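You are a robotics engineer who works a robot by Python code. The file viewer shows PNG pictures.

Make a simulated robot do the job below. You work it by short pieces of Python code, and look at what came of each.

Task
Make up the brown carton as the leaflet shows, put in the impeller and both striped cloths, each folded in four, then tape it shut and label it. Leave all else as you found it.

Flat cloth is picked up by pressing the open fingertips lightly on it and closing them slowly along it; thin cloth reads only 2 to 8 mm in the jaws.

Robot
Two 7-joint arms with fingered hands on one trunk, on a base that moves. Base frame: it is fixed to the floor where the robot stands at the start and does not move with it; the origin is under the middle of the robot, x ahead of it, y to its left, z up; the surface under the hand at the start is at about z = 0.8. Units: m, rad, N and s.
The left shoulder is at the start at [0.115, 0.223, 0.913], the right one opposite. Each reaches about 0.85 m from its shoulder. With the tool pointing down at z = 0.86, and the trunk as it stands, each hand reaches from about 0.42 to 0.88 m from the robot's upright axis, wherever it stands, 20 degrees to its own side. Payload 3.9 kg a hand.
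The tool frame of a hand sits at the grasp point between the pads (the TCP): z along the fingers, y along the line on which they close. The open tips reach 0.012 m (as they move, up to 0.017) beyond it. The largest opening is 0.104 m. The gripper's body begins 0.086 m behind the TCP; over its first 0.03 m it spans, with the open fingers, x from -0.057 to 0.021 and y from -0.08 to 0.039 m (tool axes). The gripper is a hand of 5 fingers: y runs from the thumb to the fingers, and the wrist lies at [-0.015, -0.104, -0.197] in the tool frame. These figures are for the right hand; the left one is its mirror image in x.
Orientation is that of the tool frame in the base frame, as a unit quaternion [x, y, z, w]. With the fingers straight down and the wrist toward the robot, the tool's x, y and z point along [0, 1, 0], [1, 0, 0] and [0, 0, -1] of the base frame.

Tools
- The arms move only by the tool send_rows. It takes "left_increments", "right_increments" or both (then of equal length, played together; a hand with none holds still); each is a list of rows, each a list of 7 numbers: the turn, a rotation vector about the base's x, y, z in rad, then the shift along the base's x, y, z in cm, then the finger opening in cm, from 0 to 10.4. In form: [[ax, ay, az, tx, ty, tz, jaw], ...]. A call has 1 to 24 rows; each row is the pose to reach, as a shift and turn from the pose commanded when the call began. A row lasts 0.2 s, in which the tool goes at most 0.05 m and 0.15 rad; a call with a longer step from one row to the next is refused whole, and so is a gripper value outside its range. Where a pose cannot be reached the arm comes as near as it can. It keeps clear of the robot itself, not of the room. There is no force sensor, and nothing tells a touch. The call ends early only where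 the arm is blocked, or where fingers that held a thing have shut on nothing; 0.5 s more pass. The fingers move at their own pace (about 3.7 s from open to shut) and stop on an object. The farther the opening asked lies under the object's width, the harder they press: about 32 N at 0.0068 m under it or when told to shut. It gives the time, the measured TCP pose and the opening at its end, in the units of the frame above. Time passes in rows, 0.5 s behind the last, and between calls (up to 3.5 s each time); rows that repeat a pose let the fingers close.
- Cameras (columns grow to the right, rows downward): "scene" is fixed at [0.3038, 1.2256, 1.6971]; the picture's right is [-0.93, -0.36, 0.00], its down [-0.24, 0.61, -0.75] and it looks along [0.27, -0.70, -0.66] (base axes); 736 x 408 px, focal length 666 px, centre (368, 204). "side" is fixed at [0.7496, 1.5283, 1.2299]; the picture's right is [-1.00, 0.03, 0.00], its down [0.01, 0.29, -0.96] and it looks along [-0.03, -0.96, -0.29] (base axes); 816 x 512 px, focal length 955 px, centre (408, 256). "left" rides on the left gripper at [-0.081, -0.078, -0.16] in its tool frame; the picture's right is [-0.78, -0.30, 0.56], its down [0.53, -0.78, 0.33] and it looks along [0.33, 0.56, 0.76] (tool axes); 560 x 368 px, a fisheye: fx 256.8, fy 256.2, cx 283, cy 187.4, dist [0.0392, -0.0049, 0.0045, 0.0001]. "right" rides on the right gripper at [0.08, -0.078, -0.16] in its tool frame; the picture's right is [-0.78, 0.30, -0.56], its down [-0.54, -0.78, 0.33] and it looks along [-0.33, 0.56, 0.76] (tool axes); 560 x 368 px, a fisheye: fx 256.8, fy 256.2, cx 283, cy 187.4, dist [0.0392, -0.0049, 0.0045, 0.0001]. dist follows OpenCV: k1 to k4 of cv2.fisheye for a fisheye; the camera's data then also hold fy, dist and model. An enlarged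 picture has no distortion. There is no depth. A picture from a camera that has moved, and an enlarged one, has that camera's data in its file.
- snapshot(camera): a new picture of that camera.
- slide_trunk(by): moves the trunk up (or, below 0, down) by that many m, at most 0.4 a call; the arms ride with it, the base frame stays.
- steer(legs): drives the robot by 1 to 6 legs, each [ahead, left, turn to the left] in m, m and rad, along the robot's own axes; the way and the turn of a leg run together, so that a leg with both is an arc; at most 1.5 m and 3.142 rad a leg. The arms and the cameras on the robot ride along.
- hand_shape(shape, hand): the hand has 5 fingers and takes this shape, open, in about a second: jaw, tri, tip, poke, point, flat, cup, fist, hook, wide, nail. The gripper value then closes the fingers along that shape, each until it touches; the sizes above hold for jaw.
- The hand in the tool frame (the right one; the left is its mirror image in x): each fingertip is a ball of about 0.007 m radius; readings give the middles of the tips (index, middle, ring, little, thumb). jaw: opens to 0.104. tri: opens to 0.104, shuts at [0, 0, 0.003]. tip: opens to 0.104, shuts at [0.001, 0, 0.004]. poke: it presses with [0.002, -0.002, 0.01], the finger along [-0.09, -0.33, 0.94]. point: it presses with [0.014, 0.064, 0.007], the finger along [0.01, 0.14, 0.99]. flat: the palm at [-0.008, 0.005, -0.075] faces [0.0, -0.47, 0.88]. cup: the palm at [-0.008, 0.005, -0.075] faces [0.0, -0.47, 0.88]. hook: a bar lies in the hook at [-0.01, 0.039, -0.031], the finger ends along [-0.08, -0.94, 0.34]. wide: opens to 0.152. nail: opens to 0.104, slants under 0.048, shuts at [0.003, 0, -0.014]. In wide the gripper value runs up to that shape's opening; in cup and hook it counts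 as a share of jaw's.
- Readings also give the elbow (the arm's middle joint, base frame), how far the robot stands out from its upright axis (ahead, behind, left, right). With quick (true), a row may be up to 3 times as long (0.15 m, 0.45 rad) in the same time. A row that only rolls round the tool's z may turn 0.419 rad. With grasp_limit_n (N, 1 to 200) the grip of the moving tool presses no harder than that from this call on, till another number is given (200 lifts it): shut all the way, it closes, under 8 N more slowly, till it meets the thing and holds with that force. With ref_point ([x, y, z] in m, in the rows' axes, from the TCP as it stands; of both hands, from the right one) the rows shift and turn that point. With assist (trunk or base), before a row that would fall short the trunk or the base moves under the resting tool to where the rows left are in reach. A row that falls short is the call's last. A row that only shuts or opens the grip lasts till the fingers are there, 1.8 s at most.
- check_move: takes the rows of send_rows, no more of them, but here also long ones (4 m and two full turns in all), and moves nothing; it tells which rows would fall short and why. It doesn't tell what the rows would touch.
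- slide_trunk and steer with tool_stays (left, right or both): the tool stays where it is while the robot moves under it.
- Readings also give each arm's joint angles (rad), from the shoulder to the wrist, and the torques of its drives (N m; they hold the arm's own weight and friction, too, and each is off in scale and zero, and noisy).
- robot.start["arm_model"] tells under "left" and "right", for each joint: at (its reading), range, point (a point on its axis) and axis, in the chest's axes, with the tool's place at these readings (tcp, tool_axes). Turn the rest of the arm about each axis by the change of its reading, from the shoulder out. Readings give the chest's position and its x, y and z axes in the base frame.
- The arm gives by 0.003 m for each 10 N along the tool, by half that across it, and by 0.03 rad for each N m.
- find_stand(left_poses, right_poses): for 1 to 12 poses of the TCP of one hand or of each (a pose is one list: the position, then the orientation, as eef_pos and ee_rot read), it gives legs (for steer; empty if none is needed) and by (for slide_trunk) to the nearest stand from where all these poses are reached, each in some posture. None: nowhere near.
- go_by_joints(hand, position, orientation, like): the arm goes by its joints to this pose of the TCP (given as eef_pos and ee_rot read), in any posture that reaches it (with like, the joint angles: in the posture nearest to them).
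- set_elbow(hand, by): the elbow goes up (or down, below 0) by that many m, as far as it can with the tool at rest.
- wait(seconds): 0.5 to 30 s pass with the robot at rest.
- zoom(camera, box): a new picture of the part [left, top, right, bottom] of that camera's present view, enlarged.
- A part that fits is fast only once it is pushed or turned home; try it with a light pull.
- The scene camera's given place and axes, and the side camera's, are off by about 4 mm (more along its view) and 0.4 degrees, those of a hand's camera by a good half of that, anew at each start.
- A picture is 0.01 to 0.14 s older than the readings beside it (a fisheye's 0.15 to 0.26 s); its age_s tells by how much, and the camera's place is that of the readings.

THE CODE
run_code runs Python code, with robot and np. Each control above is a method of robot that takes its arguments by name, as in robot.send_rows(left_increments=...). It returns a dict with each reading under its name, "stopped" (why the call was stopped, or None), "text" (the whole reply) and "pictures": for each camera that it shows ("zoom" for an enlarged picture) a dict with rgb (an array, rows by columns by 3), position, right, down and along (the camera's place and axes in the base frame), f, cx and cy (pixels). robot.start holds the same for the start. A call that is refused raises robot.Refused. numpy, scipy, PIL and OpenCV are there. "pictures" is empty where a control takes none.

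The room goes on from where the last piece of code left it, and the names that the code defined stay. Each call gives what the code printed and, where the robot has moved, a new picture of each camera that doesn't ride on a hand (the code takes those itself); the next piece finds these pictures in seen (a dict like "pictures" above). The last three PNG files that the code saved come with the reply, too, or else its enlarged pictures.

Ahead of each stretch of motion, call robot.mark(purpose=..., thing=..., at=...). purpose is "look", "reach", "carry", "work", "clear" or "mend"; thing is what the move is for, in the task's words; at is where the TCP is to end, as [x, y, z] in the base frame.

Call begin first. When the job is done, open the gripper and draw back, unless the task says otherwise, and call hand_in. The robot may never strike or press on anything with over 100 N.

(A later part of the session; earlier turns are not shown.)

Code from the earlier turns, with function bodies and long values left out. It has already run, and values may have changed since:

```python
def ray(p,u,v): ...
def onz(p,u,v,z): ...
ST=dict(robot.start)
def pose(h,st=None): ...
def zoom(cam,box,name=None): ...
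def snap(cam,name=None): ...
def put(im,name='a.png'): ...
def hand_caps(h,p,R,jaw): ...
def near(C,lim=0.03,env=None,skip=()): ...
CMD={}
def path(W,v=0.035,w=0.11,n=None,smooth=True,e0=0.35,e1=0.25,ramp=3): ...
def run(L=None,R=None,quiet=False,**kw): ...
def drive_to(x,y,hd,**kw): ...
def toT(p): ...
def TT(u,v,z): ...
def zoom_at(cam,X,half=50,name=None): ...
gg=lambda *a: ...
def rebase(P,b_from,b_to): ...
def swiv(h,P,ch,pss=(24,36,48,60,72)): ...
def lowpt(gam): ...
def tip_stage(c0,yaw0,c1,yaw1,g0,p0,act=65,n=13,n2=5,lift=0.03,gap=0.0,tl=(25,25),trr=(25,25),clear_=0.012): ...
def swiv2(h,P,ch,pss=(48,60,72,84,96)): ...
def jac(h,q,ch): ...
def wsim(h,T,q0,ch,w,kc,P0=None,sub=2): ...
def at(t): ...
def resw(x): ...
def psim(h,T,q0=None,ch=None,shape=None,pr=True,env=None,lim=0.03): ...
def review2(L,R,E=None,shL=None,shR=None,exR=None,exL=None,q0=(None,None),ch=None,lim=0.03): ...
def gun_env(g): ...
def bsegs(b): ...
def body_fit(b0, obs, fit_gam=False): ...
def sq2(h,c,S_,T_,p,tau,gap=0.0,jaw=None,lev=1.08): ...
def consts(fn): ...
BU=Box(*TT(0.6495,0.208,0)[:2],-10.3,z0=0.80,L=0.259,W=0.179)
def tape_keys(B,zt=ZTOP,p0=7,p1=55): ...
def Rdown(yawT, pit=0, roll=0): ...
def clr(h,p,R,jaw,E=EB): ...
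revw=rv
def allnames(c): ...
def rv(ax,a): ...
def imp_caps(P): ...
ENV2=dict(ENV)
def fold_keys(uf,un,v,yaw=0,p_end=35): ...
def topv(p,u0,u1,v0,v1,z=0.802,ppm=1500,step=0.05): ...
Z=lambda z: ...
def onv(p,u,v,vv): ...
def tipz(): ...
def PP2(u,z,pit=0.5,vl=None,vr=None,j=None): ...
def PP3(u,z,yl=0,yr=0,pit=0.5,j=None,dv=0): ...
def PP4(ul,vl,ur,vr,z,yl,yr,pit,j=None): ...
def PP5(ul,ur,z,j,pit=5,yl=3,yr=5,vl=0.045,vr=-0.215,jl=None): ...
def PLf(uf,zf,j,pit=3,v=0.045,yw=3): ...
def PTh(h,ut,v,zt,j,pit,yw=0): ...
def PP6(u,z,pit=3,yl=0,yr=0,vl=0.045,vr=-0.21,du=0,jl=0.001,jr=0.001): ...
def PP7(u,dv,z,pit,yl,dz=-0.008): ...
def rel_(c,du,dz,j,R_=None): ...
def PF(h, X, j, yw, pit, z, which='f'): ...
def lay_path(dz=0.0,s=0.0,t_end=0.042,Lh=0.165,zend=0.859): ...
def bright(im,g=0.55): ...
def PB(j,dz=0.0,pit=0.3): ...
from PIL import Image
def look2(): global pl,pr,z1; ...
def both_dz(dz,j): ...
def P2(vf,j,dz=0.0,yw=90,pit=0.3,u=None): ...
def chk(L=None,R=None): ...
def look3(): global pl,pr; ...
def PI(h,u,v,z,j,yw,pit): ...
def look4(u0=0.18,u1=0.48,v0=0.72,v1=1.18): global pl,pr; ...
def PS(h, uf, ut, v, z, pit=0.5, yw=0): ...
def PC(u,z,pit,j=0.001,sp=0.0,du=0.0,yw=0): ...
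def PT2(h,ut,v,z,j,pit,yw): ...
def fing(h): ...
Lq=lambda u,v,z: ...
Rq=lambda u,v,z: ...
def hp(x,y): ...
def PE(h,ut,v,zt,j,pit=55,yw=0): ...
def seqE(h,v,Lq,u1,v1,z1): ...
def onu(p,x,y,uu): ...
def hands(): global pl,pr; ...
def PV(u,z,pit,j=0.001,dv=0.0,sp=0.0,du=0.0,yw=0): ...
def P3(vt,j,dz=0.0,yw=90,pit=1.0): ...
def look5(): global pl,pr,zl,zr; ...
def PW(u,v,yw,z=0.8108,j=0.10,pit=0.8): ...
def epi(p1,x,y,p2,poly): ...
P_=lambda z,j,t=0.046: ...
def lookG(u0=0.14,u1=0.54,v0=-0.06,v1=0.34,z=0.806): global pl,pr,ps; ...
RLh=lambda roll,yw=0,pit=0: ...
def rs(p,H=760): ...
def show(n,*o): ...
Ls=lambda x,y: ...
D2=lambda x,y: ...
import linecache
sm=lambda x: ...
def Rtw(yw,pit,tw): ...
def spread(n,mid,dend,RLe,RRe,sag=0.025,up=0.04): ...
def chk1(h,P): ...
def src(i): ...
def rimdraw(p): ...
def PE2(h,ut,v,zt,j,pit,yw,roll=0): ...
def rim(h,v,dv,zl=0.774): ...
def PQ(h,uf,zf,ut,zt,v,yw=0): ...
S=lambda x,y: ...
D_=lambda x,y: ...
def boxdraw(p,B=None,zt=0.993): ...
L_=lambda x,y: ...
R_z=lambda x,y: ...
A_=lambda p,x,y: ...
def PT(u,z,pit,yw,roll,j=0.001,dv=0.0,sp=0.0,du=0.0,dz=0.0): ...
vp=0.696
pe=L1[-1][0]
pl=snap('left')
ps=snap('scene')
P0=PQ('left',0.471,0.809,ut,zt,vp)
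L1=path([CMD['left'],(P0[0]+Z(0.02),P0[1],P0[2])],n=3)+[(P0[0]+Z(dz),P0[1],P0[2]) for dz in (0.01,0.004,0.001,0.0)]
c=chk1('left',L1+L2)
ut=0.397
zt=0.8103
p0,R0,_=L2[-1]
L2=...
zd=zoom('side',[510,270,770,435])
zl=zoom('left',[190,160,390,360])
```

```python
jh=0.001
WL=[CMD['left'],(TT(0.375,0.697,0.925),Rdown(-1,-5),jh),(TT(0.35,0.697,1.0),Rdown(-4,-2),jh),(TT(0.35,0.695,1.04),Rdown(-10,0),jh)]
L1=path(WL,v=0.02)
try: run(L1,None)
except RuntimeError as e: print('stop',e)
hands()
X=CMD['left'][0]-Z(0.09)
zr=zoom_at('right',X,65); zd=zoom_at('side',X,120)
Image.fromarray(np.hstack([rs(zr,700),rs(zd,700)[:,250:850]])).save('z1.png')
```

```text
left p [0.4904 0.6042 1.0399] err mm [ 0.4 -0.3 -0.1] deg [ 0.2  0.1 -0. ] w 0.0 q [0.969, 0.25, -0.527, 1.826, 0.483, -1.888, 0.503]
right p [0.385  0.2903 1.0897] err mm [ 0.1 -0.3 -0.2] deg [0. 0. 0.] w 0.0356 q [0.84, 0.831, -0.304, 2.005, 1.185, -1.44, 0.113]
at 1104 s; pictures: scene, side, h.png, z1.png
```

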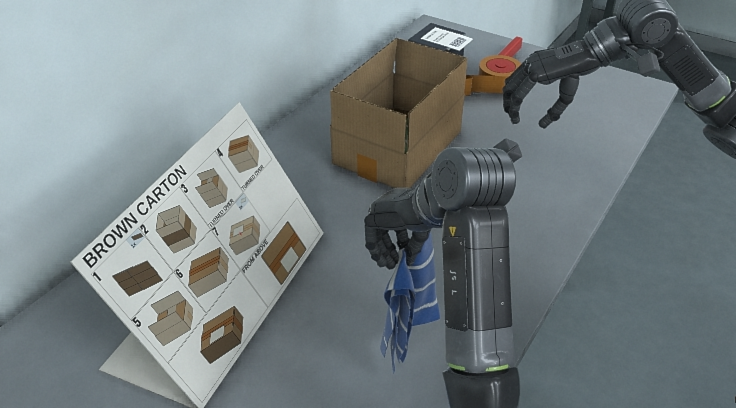

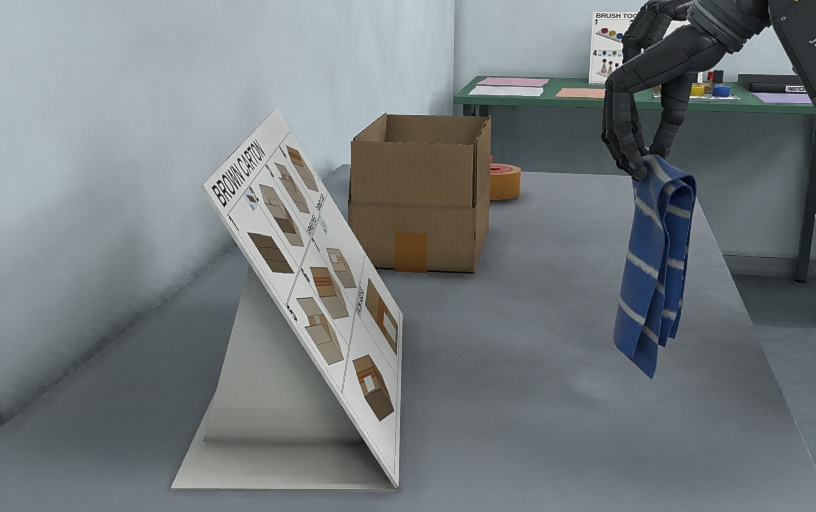

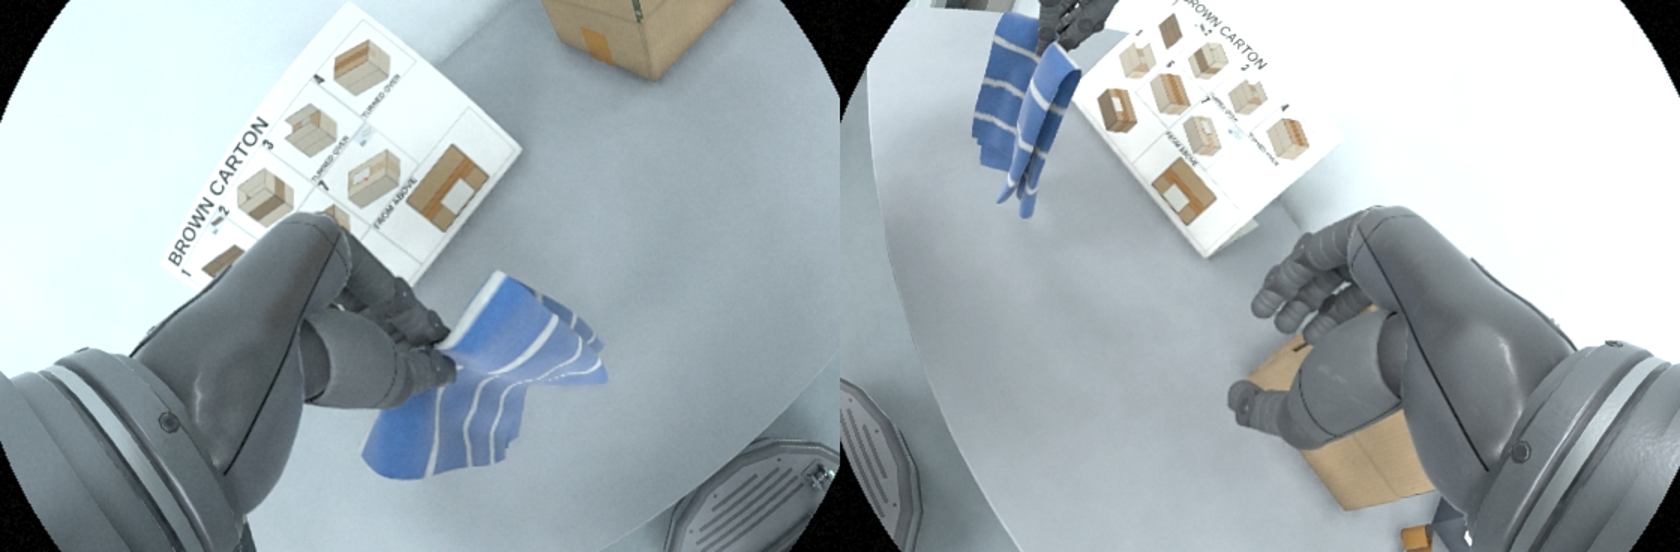

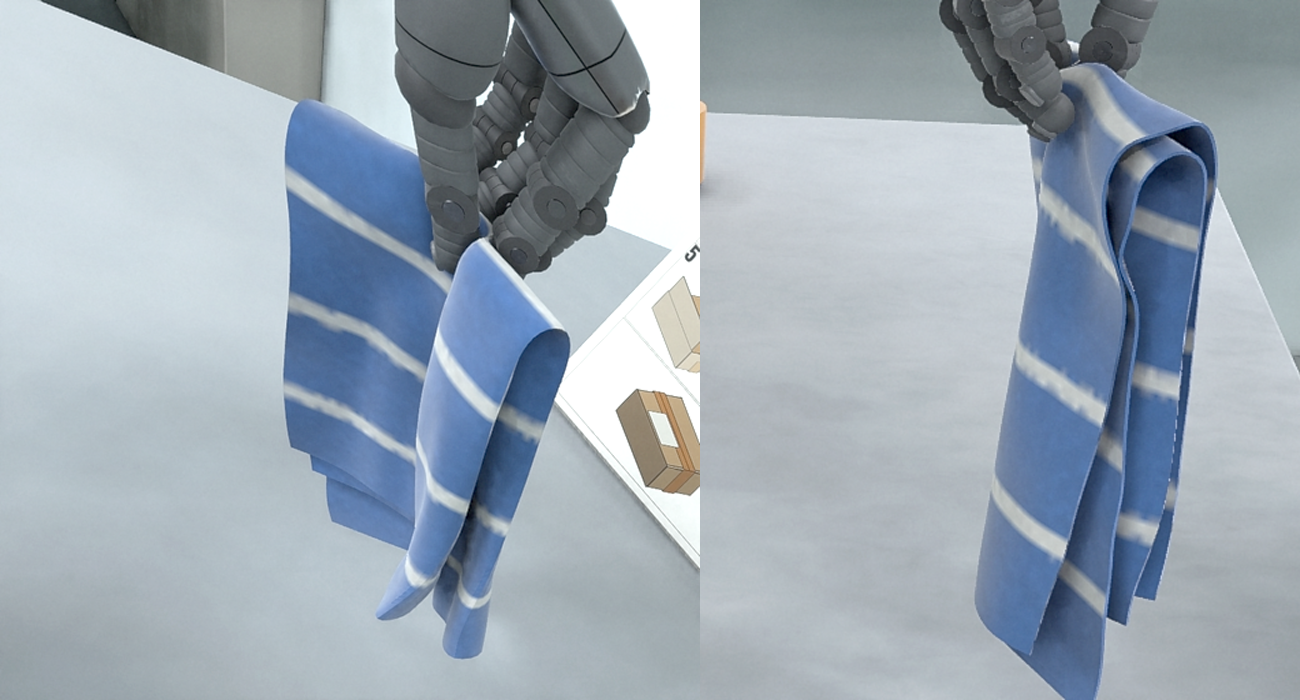

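```python
b=ST['robot x, y, heading']; bT=toT([b[0],b[1],0]); print(bT,np.degrees(b[2]))
Ryl=Rdown(-88,1)
dB=TT(0.10-bT[0],0.176-bT[1],0)
pc=BU.P(-0.004,0.05,1.225)-dB
L1=path([CMD['left'],(TT(0.36,0.69,1.13),Rdown(-48,1),jh),(pc,Ryl,jh)],v=0.022,w=0.09); print(len(L1))
_=revw(L1,None,ENV2); c=chk1('left',L1); print(c)
if 'every' in c:
    try: run(L1,None)
    except RuntimeError as e: print('stop',e)
    hands()
    X=CMD['left'][0]-Z(0.1)
    zr=zoom_at('right',X,75); zd=zoom_at('side',X,130); zs=zoom_at('scene',X,95)
    Image.fromarray(np.hstack([rs(zr,640),rs(zs,640)[:,280:880],rs(zd,640)[:,260:760]])).save('z1.png')
```

```text
[-0.1749  0.5929  0.    ] -12.433184154338864
18
left n 18 ikerr 0.0000 margin 0.08 (J6 row 17) elbow z min 1.023 q [ 1.63  0.18 -0.54  0.91  1.43 -1.93 -0.76] {}
 arms 0.234 row 0 chest 0.247 steps [0.012, 0.09] None
  table [('L', 0.169, 0), ('R', 0.231, 0)]
  near: 
every row is in reach
left p [0.5048 0.5805 1.2252] err mm [ 0.7 -0.2  0.2] deg [ 0.2  0.1 -0. ] w 0.0 q [1.67, 0.229, -0.691, 0.913, 1.569, -1.866, -0.749]
right p [0.3851 0.2904 1.0898] err mm [ 0.2 -0.2 -0.1] deg [0. 0. 0.] w 0.0356 q [0.843, 0.833, -0.304, 2.007, 1.187, -1.443, 0.115]
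at 1109 s; pictures: scene, side, h.png, z1.png
```

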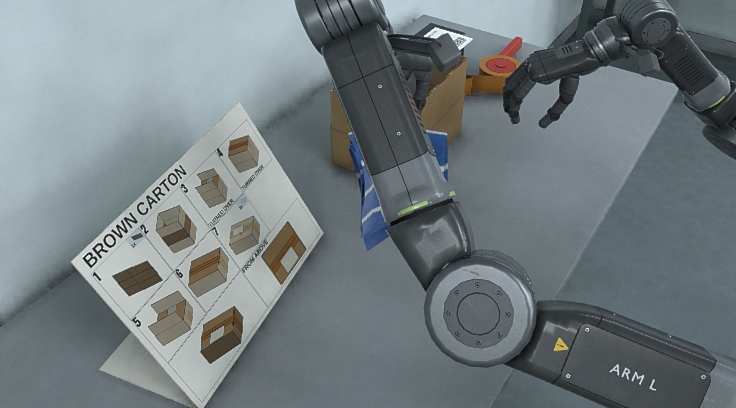

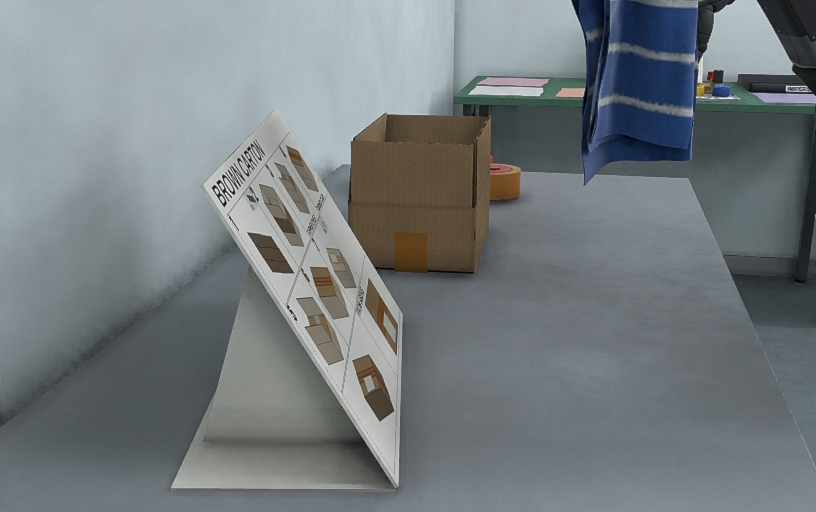

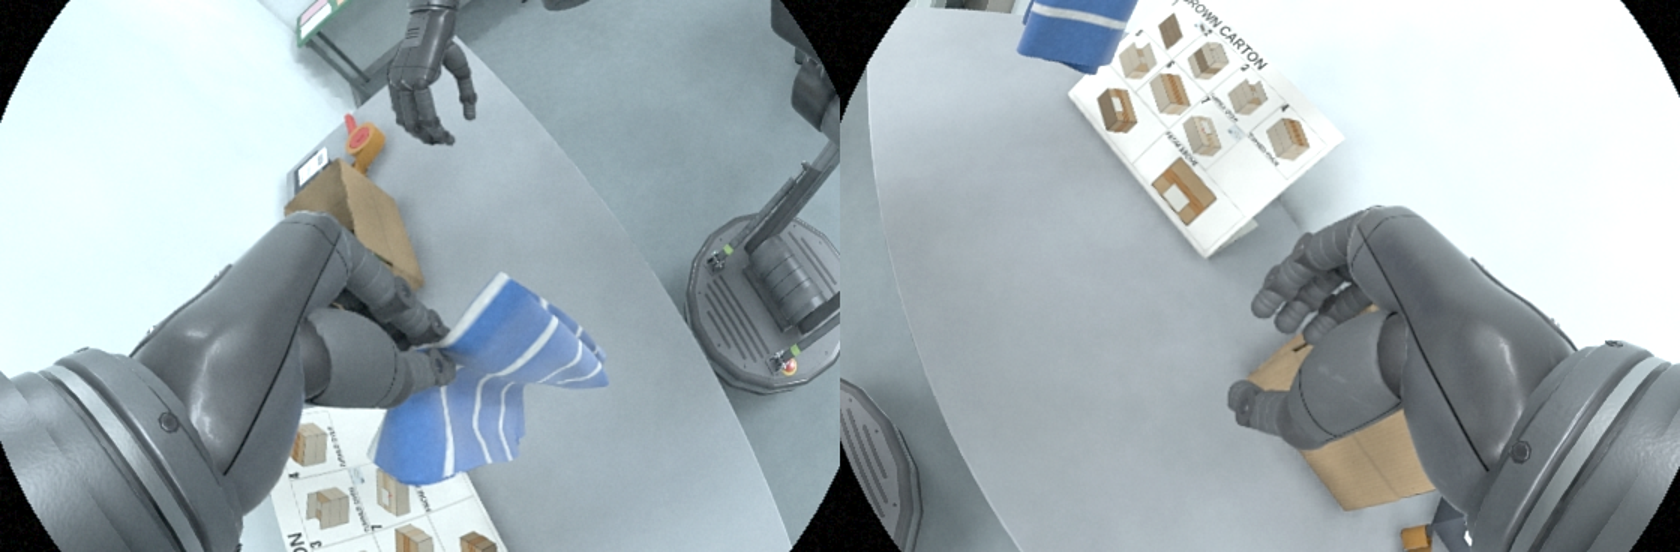

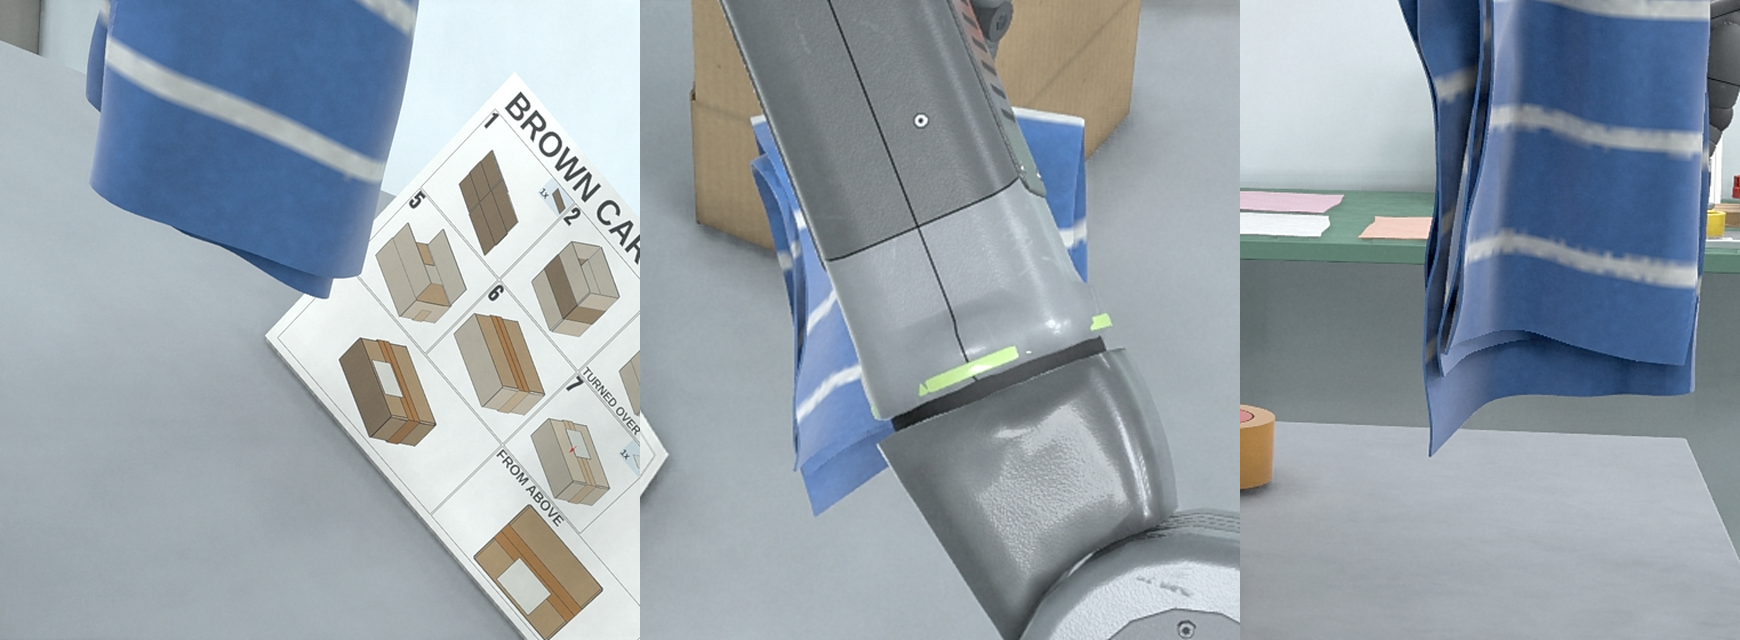

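```python
S=lambda x,y:(zs,(x-640+280)*408/640,y*408/640); D_=lambda x,y:(zd,(x-1240+260)*512/640,y*512/640); R_z=lambda x,y:(zr,x*560/640,y*560/640)
tc=toT(pose('left')[0]); print(tc)
zl=zoom('left',[230,170,420,340]); Image.fromarray(rs(zl)).save('z1.png')
for nme,o in (('open longest',(D_(1431,455),S(814,516),R_z(328,297))),('spine bottom',(D_(1692,392),R_z(92,186))),('open outer bottom',(D_(1428,362),S(795,470))),('crest open',(S(752,120),(pl,367/1.5,455/1.5))),('crest spine',(S(1083,118),(pl,500/1.5,272/1.5)))):
    X=show(nme,*o); print('   rel',np.round(toT(X)-tc,3))
for x,y in ((1500,396),(1600,392),(1680,364),(1445,345),(1540,331)):
    o,d=ray(*D_(x,y)); t=(0.0+ (tc[1]-toT(o)[1]))/toT(d)[1]; print((x,y),np.round(toT(o+t*d)-tc,3))
```

```text
[0.3695 0.6747 1.2252]
open longest [0.4093 0.6979 1.0154] [np.float64(8.7), np.float64(5.4), np.float64(7.0)]
   rel [ 0.04   0.023 -0.21 ]
spine bottom [0.3039 0.6758 1.0445] [np.float64(1.8), np.float64(2.9)]
   rel [-0.066  0.001 -0.181]
open outer bottom [0.4092 0.7198 1.0606] [np.float64(2.9), np.float64(2.3)]
   rel [ 0.04   0.045 -0.165]
crest open [0.4328 0.7085 1.2173] [np.float64(0.8), np.float64(0.7)]
   rel [ 0.063  0.034 -0.008]
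crest spine [0.3201 0.6605 1.2339] [np.float64(1.9), np.float64(1.6)]
   rel [-0.049 -0.014  0.009]
(1500, 396) [ 0.011  0.    -0.185]
(1600, 392) [-0.029  0.    -0.182]
(1680, 364) [-0.059  0.    -0.169]
(1445, 345) [ 0.034  0.    -0.165]
(1540, 331) [-0.003  0.    -0.158]
at 1109 s; pictures: z1.png
```

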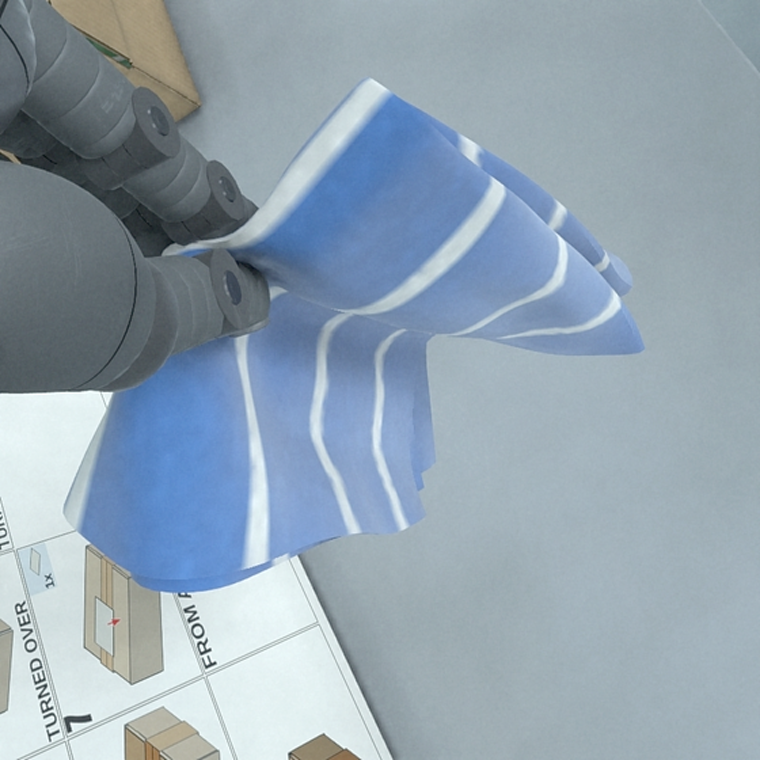

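```python
b=TT(0.10,0.176,0); drive_to(b[0],b[1],-12.3)
print(BU.inv(pose('left')[0]),toT(pose('right')[0]),CMD['left'][2])
Ryl=Rdown(-110,1); s_=-0.004
Wa=[(BU.P(s_,0.05,1.20),Rdown(-99,1),jh)]+[(BU.P(s_,t,z),Ryl,jh) for t,z in ((0.055,1.15),(0.07,1.105),(0.086,1.078))]
Wb=[(BU.P(s_,t,z),Ryl,jh) for t,z in ((0.081,1.057),(0.055,1.025),(0.02,0.982),(-0.016,0.926),(-0.045,0.887),(-0.06,0.868))]
La=path([CMD['left']]+Wa,v=0.02,w=0.06); Lb=path([Wa[-1]]+Wb,v=0.014); print(len(La),len(Lb))
_=revw(La+Lb,None,ENV2); print(chk1('left',La+Lb[1::2]))
for P in Lb[::4]+[Lb[-1],(Lb[-1][0],Ryl,0.02),(Lb[-1][0],Ryl,0.03)]:
    print(np.round(BU.inv(P[0]),3),P[2],near(hand_caps('left',*P),0.03,ENV2))
hands()
```

```text
base [0.1338, 0.1567, -0.222] None
[-0.0041  0.0542  1.2251] [ 0.5872 -0.0465  1.0898] 0.001
14 22
left n 36 ikerr 0.0000 margin 0.08 (J6 row 7) elbow z min 1.086 q [ 1.23 -0.03 -1.03  0.57  1.58 -1.44 -1.46] {}
 arms 0.183 row 32 chest 0.246 steps [0.018, 0.055] None
  table [('L', 0.057, 35), ('R', 0.18, 0)]
  near: F:L 0.018@35, wR:L 0.013@35, R:L 0.012@35
Traceback (most recent call last):
  File "code573", line 8, in <module>
    _=revw(La+Lb,None,ENV2); print(chk1('left',La+Lb[1::2]))
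                                   ~~~~^^^^^^^^^^^^^^^^^^^^
  File "code520", line 5, in chk1
    r=robot.check_move(**{h+'_increments':rows}); return r['text'].split('\n')[0][:260]
Refused: the rows must be a list of 1 to 24 entries
at 1113 s; pictures: scene, side
```

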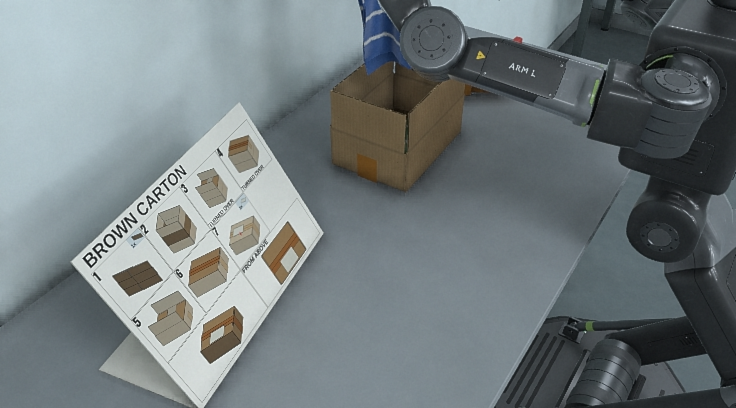

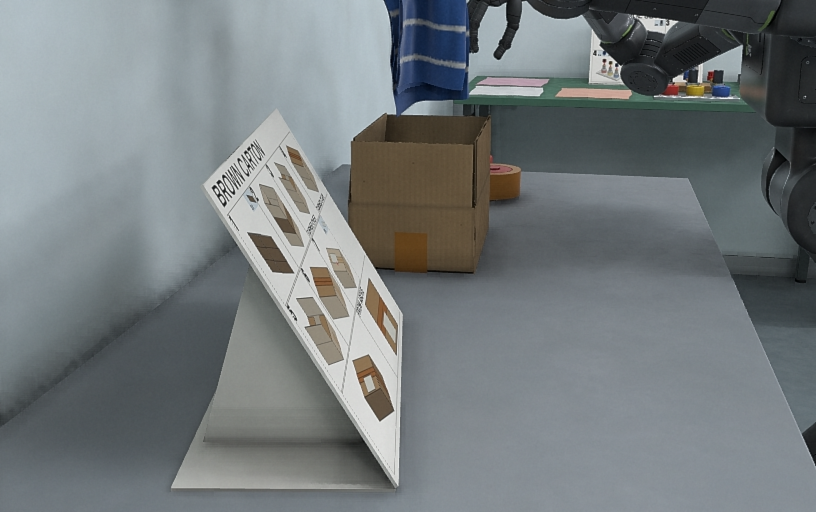

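```python
c=chk1('left',La+Lb[2::3]+[Lb[-1]]); print(c)
for P in [Lb[-1],(Lb[-1][0],Ryl,0.02),(Lb[-1][0],Ryl,0.03)]:
    print(np.round(BU.inv(P[0]),3),P[2],near(hand_caps('left',*P),0.03,ENV2))
if 'every' in c:
    try: run(La,None)
    except RuntimeError as e: print('stop',e)
    zr=zoom_at('right',BU.P(0,0.06,0.92),62); zl=zoom_at('left',BU.P(-0.02,0.08,0.93),95)
    Image.fromarray(np.hstack([rs(zl),rs(zr)])).save('z1.png')
```

```text
every row is in reach
[-0.004 -0.06   0.868] 0.001 {'F': 0.018, 'wR': 0.013, 'R': 0.012}
[-0.004 -0.06   0.868] 0.02 {'F': 0.018, 'wR': 0.008, 'R': 0.005}
[-0.004 -0.06   0.868] 0.03 {'F': 0.018, 'wR': 0.006, 'R': 0.002}
left p [0.6903 0.1505 1.078 ] err mm [-0.   0.3  0. ] deg [0.2 0.1 0. ] w 0.0 q [1.471, 0.347, -0.922, 0.948, 1.772, -1.817, -1.229]
right p [ 0.564  -0.1703  1.0897] err mm [ 0.2  0.2 -0.1] deg [0. 0. 0.] w 0.0356 q [0.843, 0.833, -0.304, 2.007, 1.187, -1.443, 0.115]
at 1120 s; pictures: scene, side, z1.png
```

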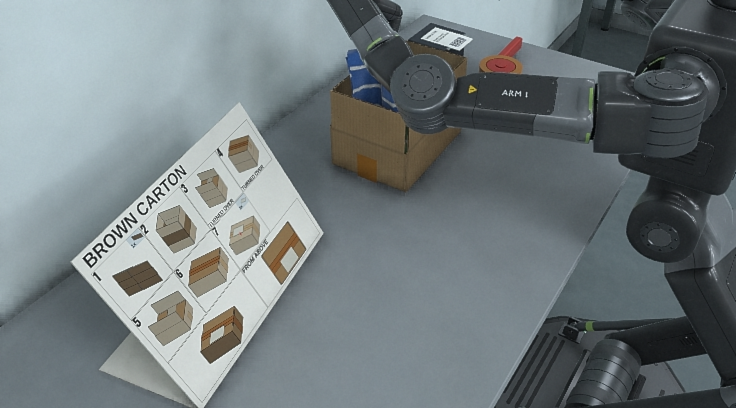

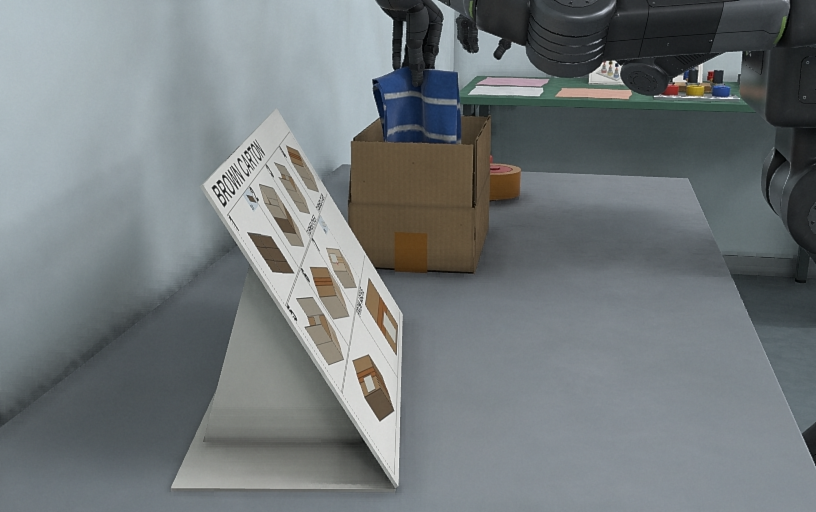

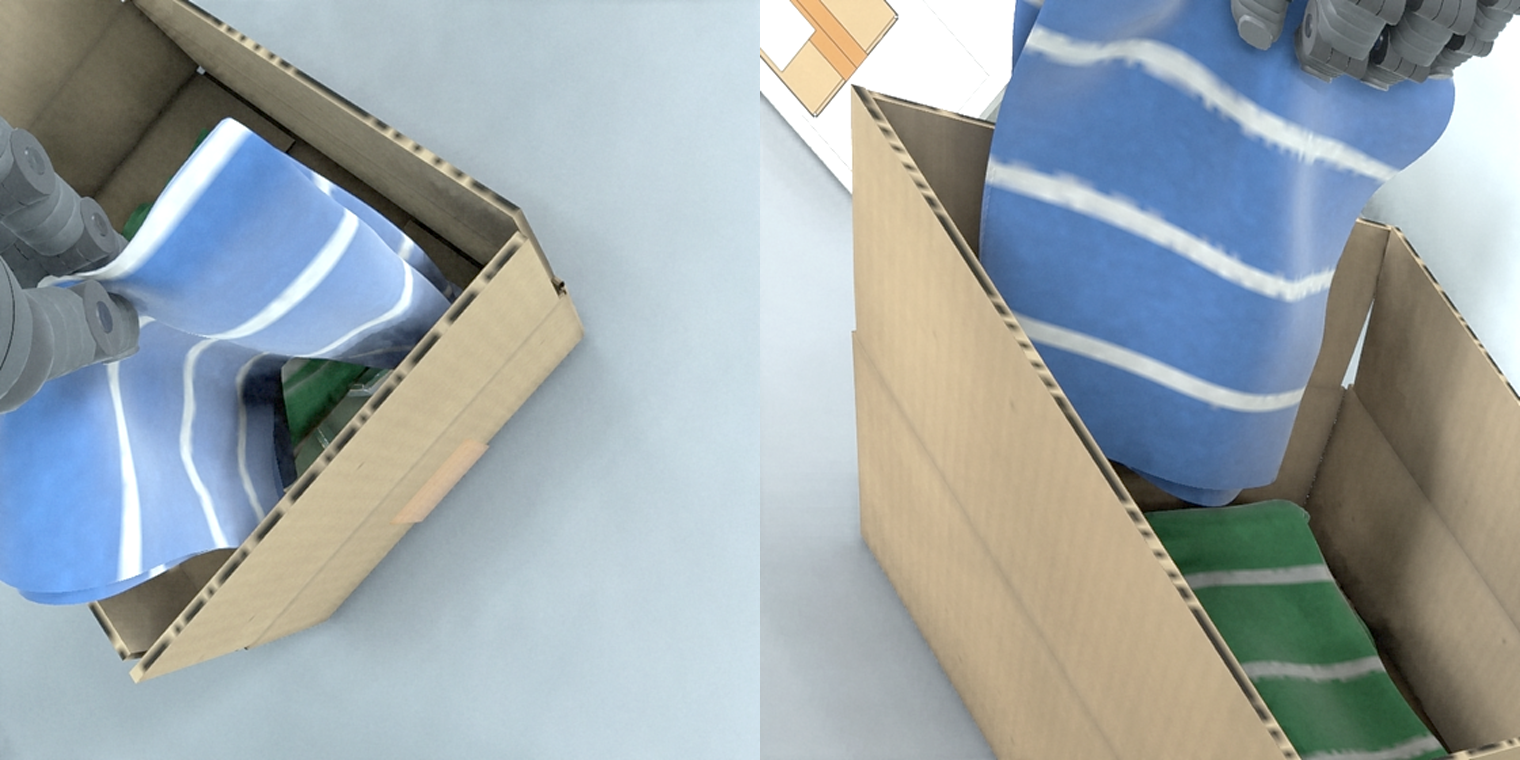

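```python
import time
ids=sorted(int(k[4:]) for k in linecache.cache if k.startswith('code') and k[4:].isdigit())
print(np.round(BU.inv(CMD['left'][0]),3), CMD['left'][2])
print([tuple(np.round(BU.inv(P[0])[1:],3)) for P in Lb])
c=chk1('left',Lb); print(c)
robot.mark(purpose='carry',thing='blue striped cloth',at=Lb[-1][0].tolist())
if 'every' in c:
    try: run(Lb[:10],None)
    except RuntimeError as e: print('stop',e)
    zr=zoom_at('right',BU.P(0,0.04,0.90),70); zl=zoom_at('left',BU.P(-0.02,0.06,0.90),110)
    Image.fromarray(np.hstack([rs(zl),rs(zr)])).save('z1.png')
```

```text
[-0.004  0.086  1.078] 0.001
[(np.float64(0.085), np.float64(1.073)), (np.float64(0.084), np.float64(1.066)), (np.float64(0.081), np.float64(1.056)), (np.float64(0.073), np.float64(1.045)), (np.float64(0.064), np.float64(1.035)), (np.float64(0.055), np.float64(1.025)), (np.float64(0.046), np.float64(1.015)), (np.float64(0.038), np.float64(1.004)), (np.float64(0.029), np.float64(0.994)), (np.float64(0.021), np.float64(0.983)), (np.float64(0.013), np.float64(0.972)), (np.float64(0.006), np.float64(0.961)), (np.float64(-0.001), np.float64(0.95)), (np.float64(-0.008), np.float64(0.938)), (np.float64(-0.015), np.float64(0.927)), (np.float64(-0.023), np.float64(0.916)), (np.float64(-0.031), np.float64(0.905)), (np.float64(-0.039), np.float64(0.894)), (np.float64(-0.047), np.float64(0.884)), (np.float64(-0.054), np.float64(0.876)), (np.float64(-0.058), np.float64(0.871)), (np.float64(-0.06), np.float64(0.868))]
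every row is in reach
left p [0.6786 0.0864 0.9831] err mm [-0.1  0.2 -0.3] deg [-0.2  0.1 -0. ] w 0.0 q [1.321, 0.237, -0.96, 0.937, 1.67, -1.642, -1.265]
right p [ 0.564  -0.1706  1.0897] err mm [ 0.2 -0.1 -0.1] deg [0. 0. 0.] w 0.0356 q [0.843, 0.833, -0.304, 2.009, 1.187, -1.443, 0.115]
at 1122 s; pictures: scene, side, z1.png
```

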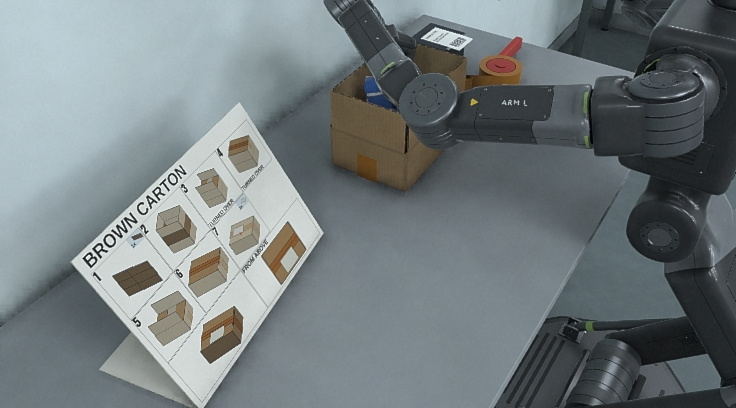

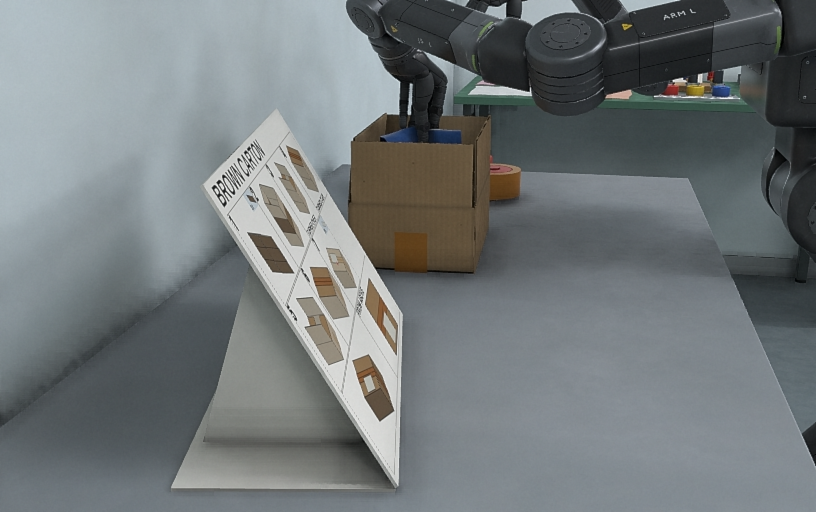

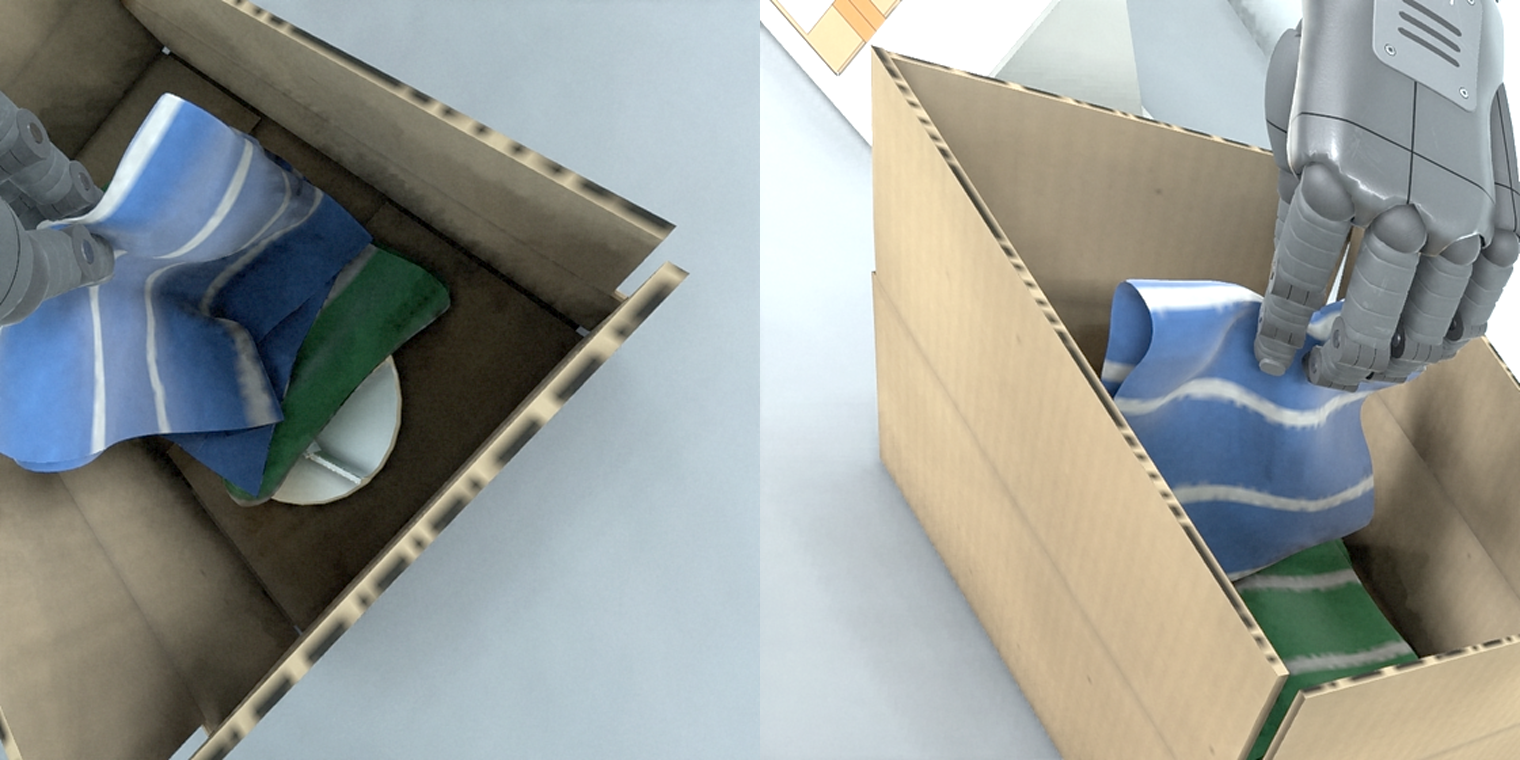

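```python
k=560/760
print(zl['rgb'].shape, zr['rgb'].shape)
kl=zl['rgb'].shape[0]/760
def Lz(x,y,z): return np.round(BU.inv(onz(zl,x*kl,y*kl,z)),3)
for nm,x,y in (('blue corner far',371,241),('blue top-half corner',282,421),('blue corner near',262,495),('green far',448,295),('green near',250,505),('imp edge',400,400)):
    print(nm,[tuple(Lz(x,y,z)) for z in (0.855,0.87,0.89)])
kr=zr['rgb'].shape[0]/760
def Rz_(x,y,z): return np.round(BU.inv(onz(zr,(x-760)*kr,y*kr,z)),3)
for nm,x,y in (('belly a',1245,575),('belly b',1368,522)):
    print(nm,[tuple(Rz_(x,y,z)) for z in (0.855,0.87,0.89)])
zl2=zoom_at('left',BU.P(-0.0,0.04,0.89),60); Image.fromarray(rs(zl2)).save('z1.png')
```

```text
(560, 560, 3) (560, 560, 3)
blue corner far [(np.float64(-0.062), np.float64(0.057), np.float64(0.855)), (np.float64(-0.061), np.float64(0.061), np.float64(0.87)), (np.float64(-0.06), np.float64(0.066), np.float64(0.89))]
blue top-half corner [(np.float64(0.02), np.float64(0.077), np.float64(0.855)), (np.float64(0.017), np.float64(0.079), np.float64(0.87)), (np.float64(0.012), np.float64(0.083), np.float64(0.89))]
blue corner near [(np.float64(0.048), np.float64(0.089), np.float64(0.855)), (np.float64(0.043), np.float64(0.091), np.float64(0.87)), (np.float64(0.036), np.float64(0.093), np.float64(0.89))]
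green far [(np.float64(-0.063), np.float64(0.091), np.float64(0.855)), (np.float64(-0.062), np.float64(0.093), np.float64(0.87)), (np.float64(-0.061), np.float64(0.095), np.float64(0.89))]
green near [(np.float64(0.054), np.float64(0.088), np.float64(0.855)), (np.float64(0.049), np.float64(0.09), np.float64(0.87)), (np.float64(0.042), np.float64(0.093), np.float64(0.89))]
imp edge [(np.float64(-0.019), np.float64(0.102), np.float64(0.855)), (np.float64(-0.021), np.float64(0.103), np.float64(0.87)), (np.float64(-0.023), np.float64(0.105), np.float64(0.89))]
belly a [(np.float64(-0.004), np.float64(0.004), np.float64(0.855)), (np.float64(-0.013), np.float64(-0.006), np.float64(0.87)), (np.float64(-0.024), np.float64(-0.02), np.float64(0.89))]
belly b [(np.float64(0.075), np.float64(0.027), np.float64(0.855)), (np.float64(0.063), np.float64(0.016), np.float64(0.87)), (np.float64(0.048), np.float64(0.001), np.float64(0.89))]
at 1122 s; pictures: z1.png
```

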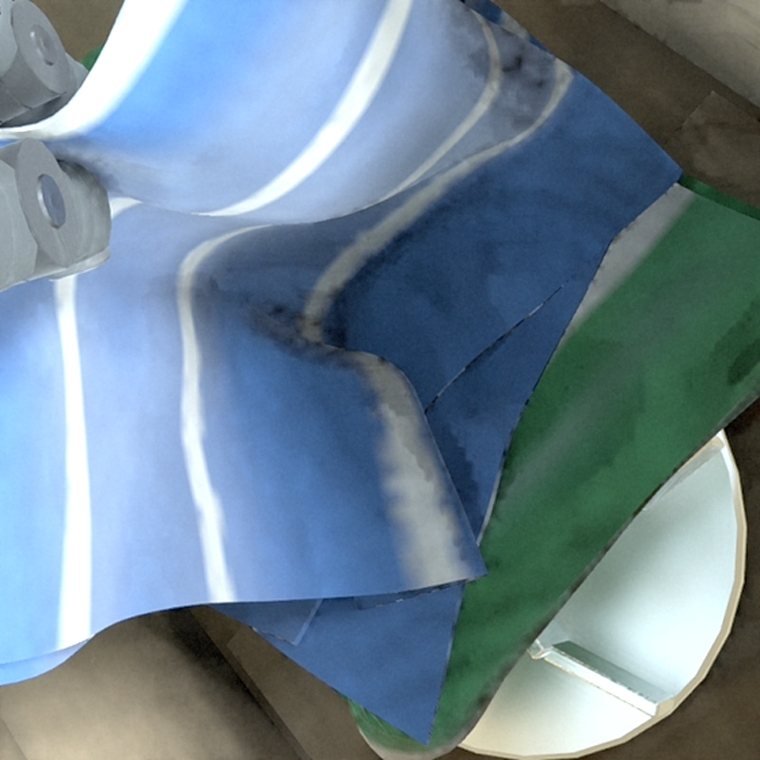

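```python
try: run(Lb[10:],None)
except RuntimeError as e: print('stop',e)
zr=zoom_at('right',BU.P(0,0.0,0.90),70); zl=zoom_at('left',BU.P(-0.0,0.0,0.865),150)
Image.fromarray(np.hstack([rs(zl),rs(zr)])).save('z1.png')
```

```text
left p [0.6644 0.0068 0.8672] err mm [ 0.2  0.3 -0.8] deg [-0.2  0.1 -0. ] w 0.0 q [1.227, -0.012, -1.037, 0.6, 1.59, -1.438, -1.45]
right p [ 0.5639 -0.1705  1.0897] err mm [ 0.1  0.  -0.1] deg [0. 0. 0.] w 0.0356 q [0.843, 0.831, -0.305, 2.009, 1.185, -1.443, 0.117]
at 1126 s; pictures: scene, side, z1.png
```

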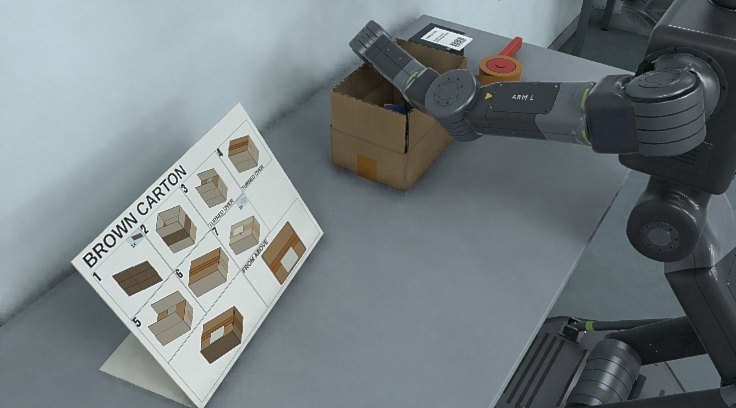

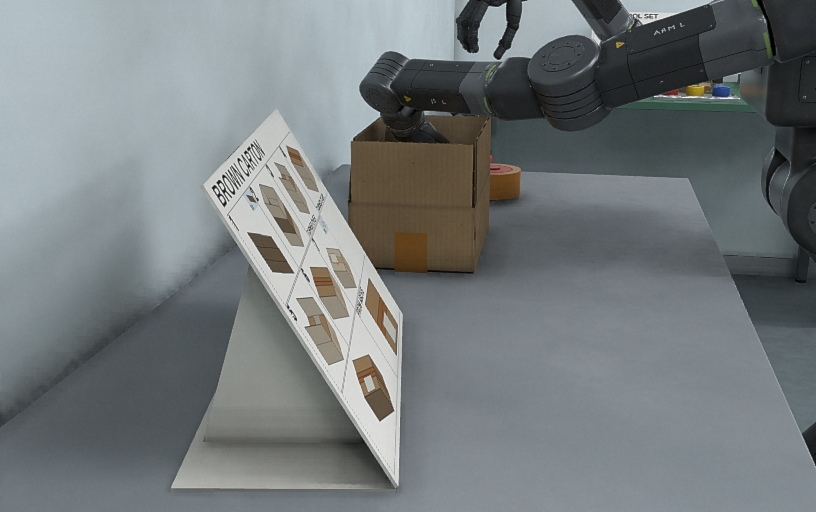

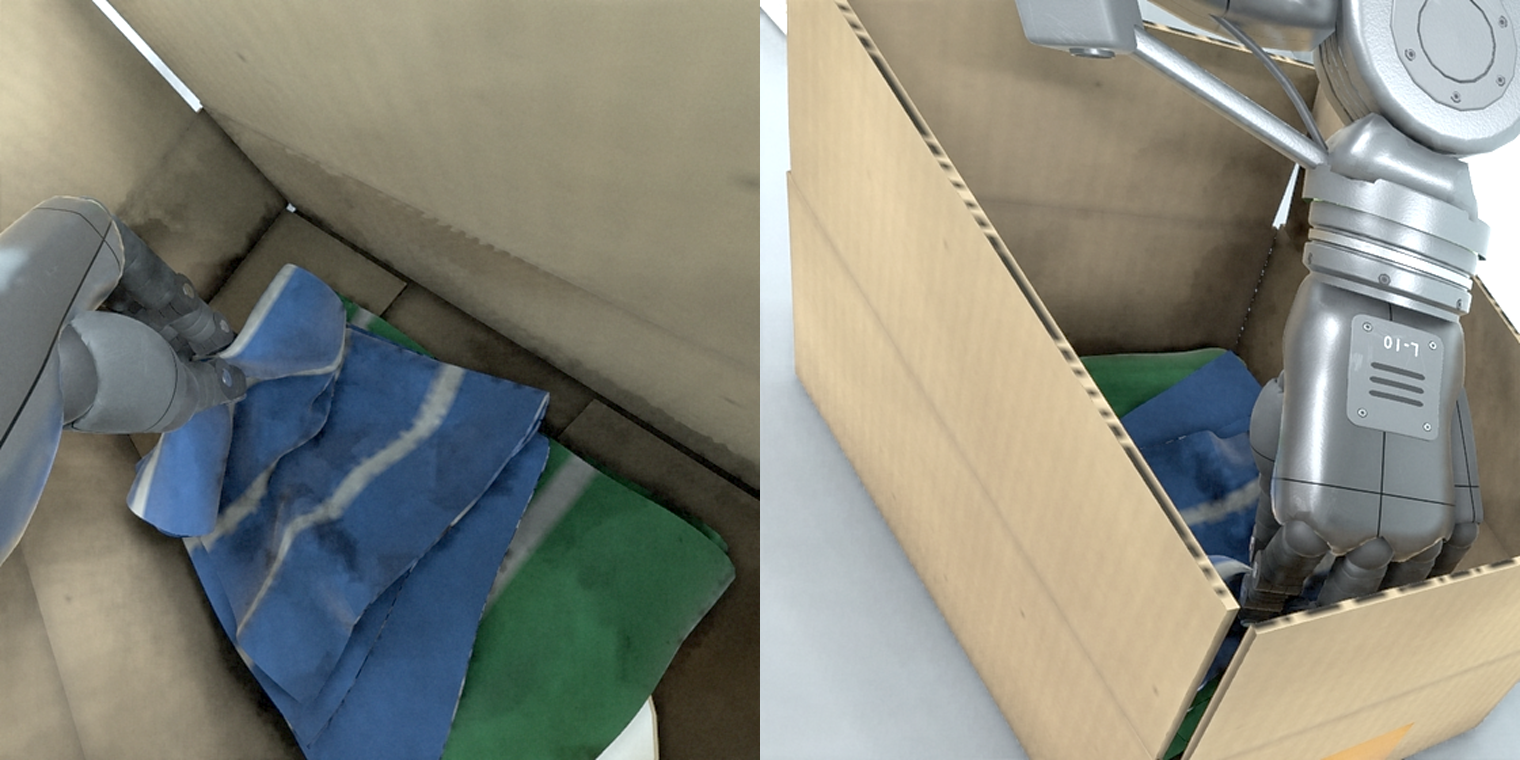

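```python
def Lz(x,y,z): return tuple(float(v) for v in np.round(BU.inv(onz(zl,x*kl,y*kl,z)),3))
for nm,x,y in (('blue corner far',548,395),('top-half corner',310,705),('green far',735,575),('fold far',292,265),('fold near',128,500),('stripe4 a',455,370),('stripe4 b',240,630),('stripe3',205,545),('green under',345,300),('box corner',290,208)):
    print(nm,[Lz(x,y,z) for z in (0.807,0.835,0.85,0.865,0.88)])
zl2=zoom_at('left',BU.P(-0.0,-0.05,0.855),62); 
zr2=zoom_at('right',BU.P(-0.02,-0.03,0.86),35)
Image.fromarray(np.hstack([bright(rs(zl2),0.7),bright(rs(zr2),0.7)])).save('z1.png')
```

```text
blue corner far [(-0.077, 0.029, 0.807), (-0.073, 0.031, 0.835), (-0.071, 0.032, 0.85), (-0.069, 0.033, 0.865), (-0.067, 0.034, 0.88)]
top-half corner [(0.08, 0.039, 0.807), (0.064, 0.04, 0.835), (0.055, 0.04, 0.85), (0.046, 0.041, 0.865), (0.037, 0.041, 0.88)]
green far [(-0.062, 0.091, 0.807), (-0.06, 0.085, 0.835), (-0.059, 0.082, 0.85), (-0.058, 0.079, 0.865), (-0.058, 0.076, 0.88)]
fold far [(-0.059, -0.102, 0.807), (-0.058, -0.083, 0.835), (-0.057, -0.073, 0.85), (-0.056, -0.063, 0.865), (-0.055, -0.052, 0.88)]
fold near [(0.112, -0.088, 0.807), (0.092, -0.071, 0.835), (0.081, -0.062, 0.85), (0.069, -0.053, 0.865), (0.058, -0.043, 0.88)]
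stripe4 a [(-0.064, -0.001, 0.807), (-0.062, 0.005, 0.835), (-0.061, 0.008, 0.85), (-0.06, 0.011, 0.865), (-0.059, 0.014, 0.88)]
stripe4 b [(0.091, 0.002, 0.807), (0.073, 0.008, 0.835), (0.063, 0.011, 0.85), (0.054, 0.014, 0.865), (0.044, 0.017, 0.88)]
stripe3 [(0.084, -0.035, 0.807), (0.067, -0.025, 0.835), (0.058, -0.019, 0.85), (0.048, -0.014, 0.865), (0.039, -0.008, 0.88)]
green under [(-0.061, -0.062, 0.807), (-0.059, -0.048, 0.835), (-0.058, -0.041, 0.85), (-0.057, -0.033, 0.865), (-0.057, -0.026, 0.88)]
box corner [(-0.087, -0.129, 0.807), (-0.082, -0.107, 0.835), (-0.079, -0.095, 0.85), (-0.076, -0.083, 0.865), (-0.074, -0.071, 0.88)]
at 1126 s; pictures: z1.png
```

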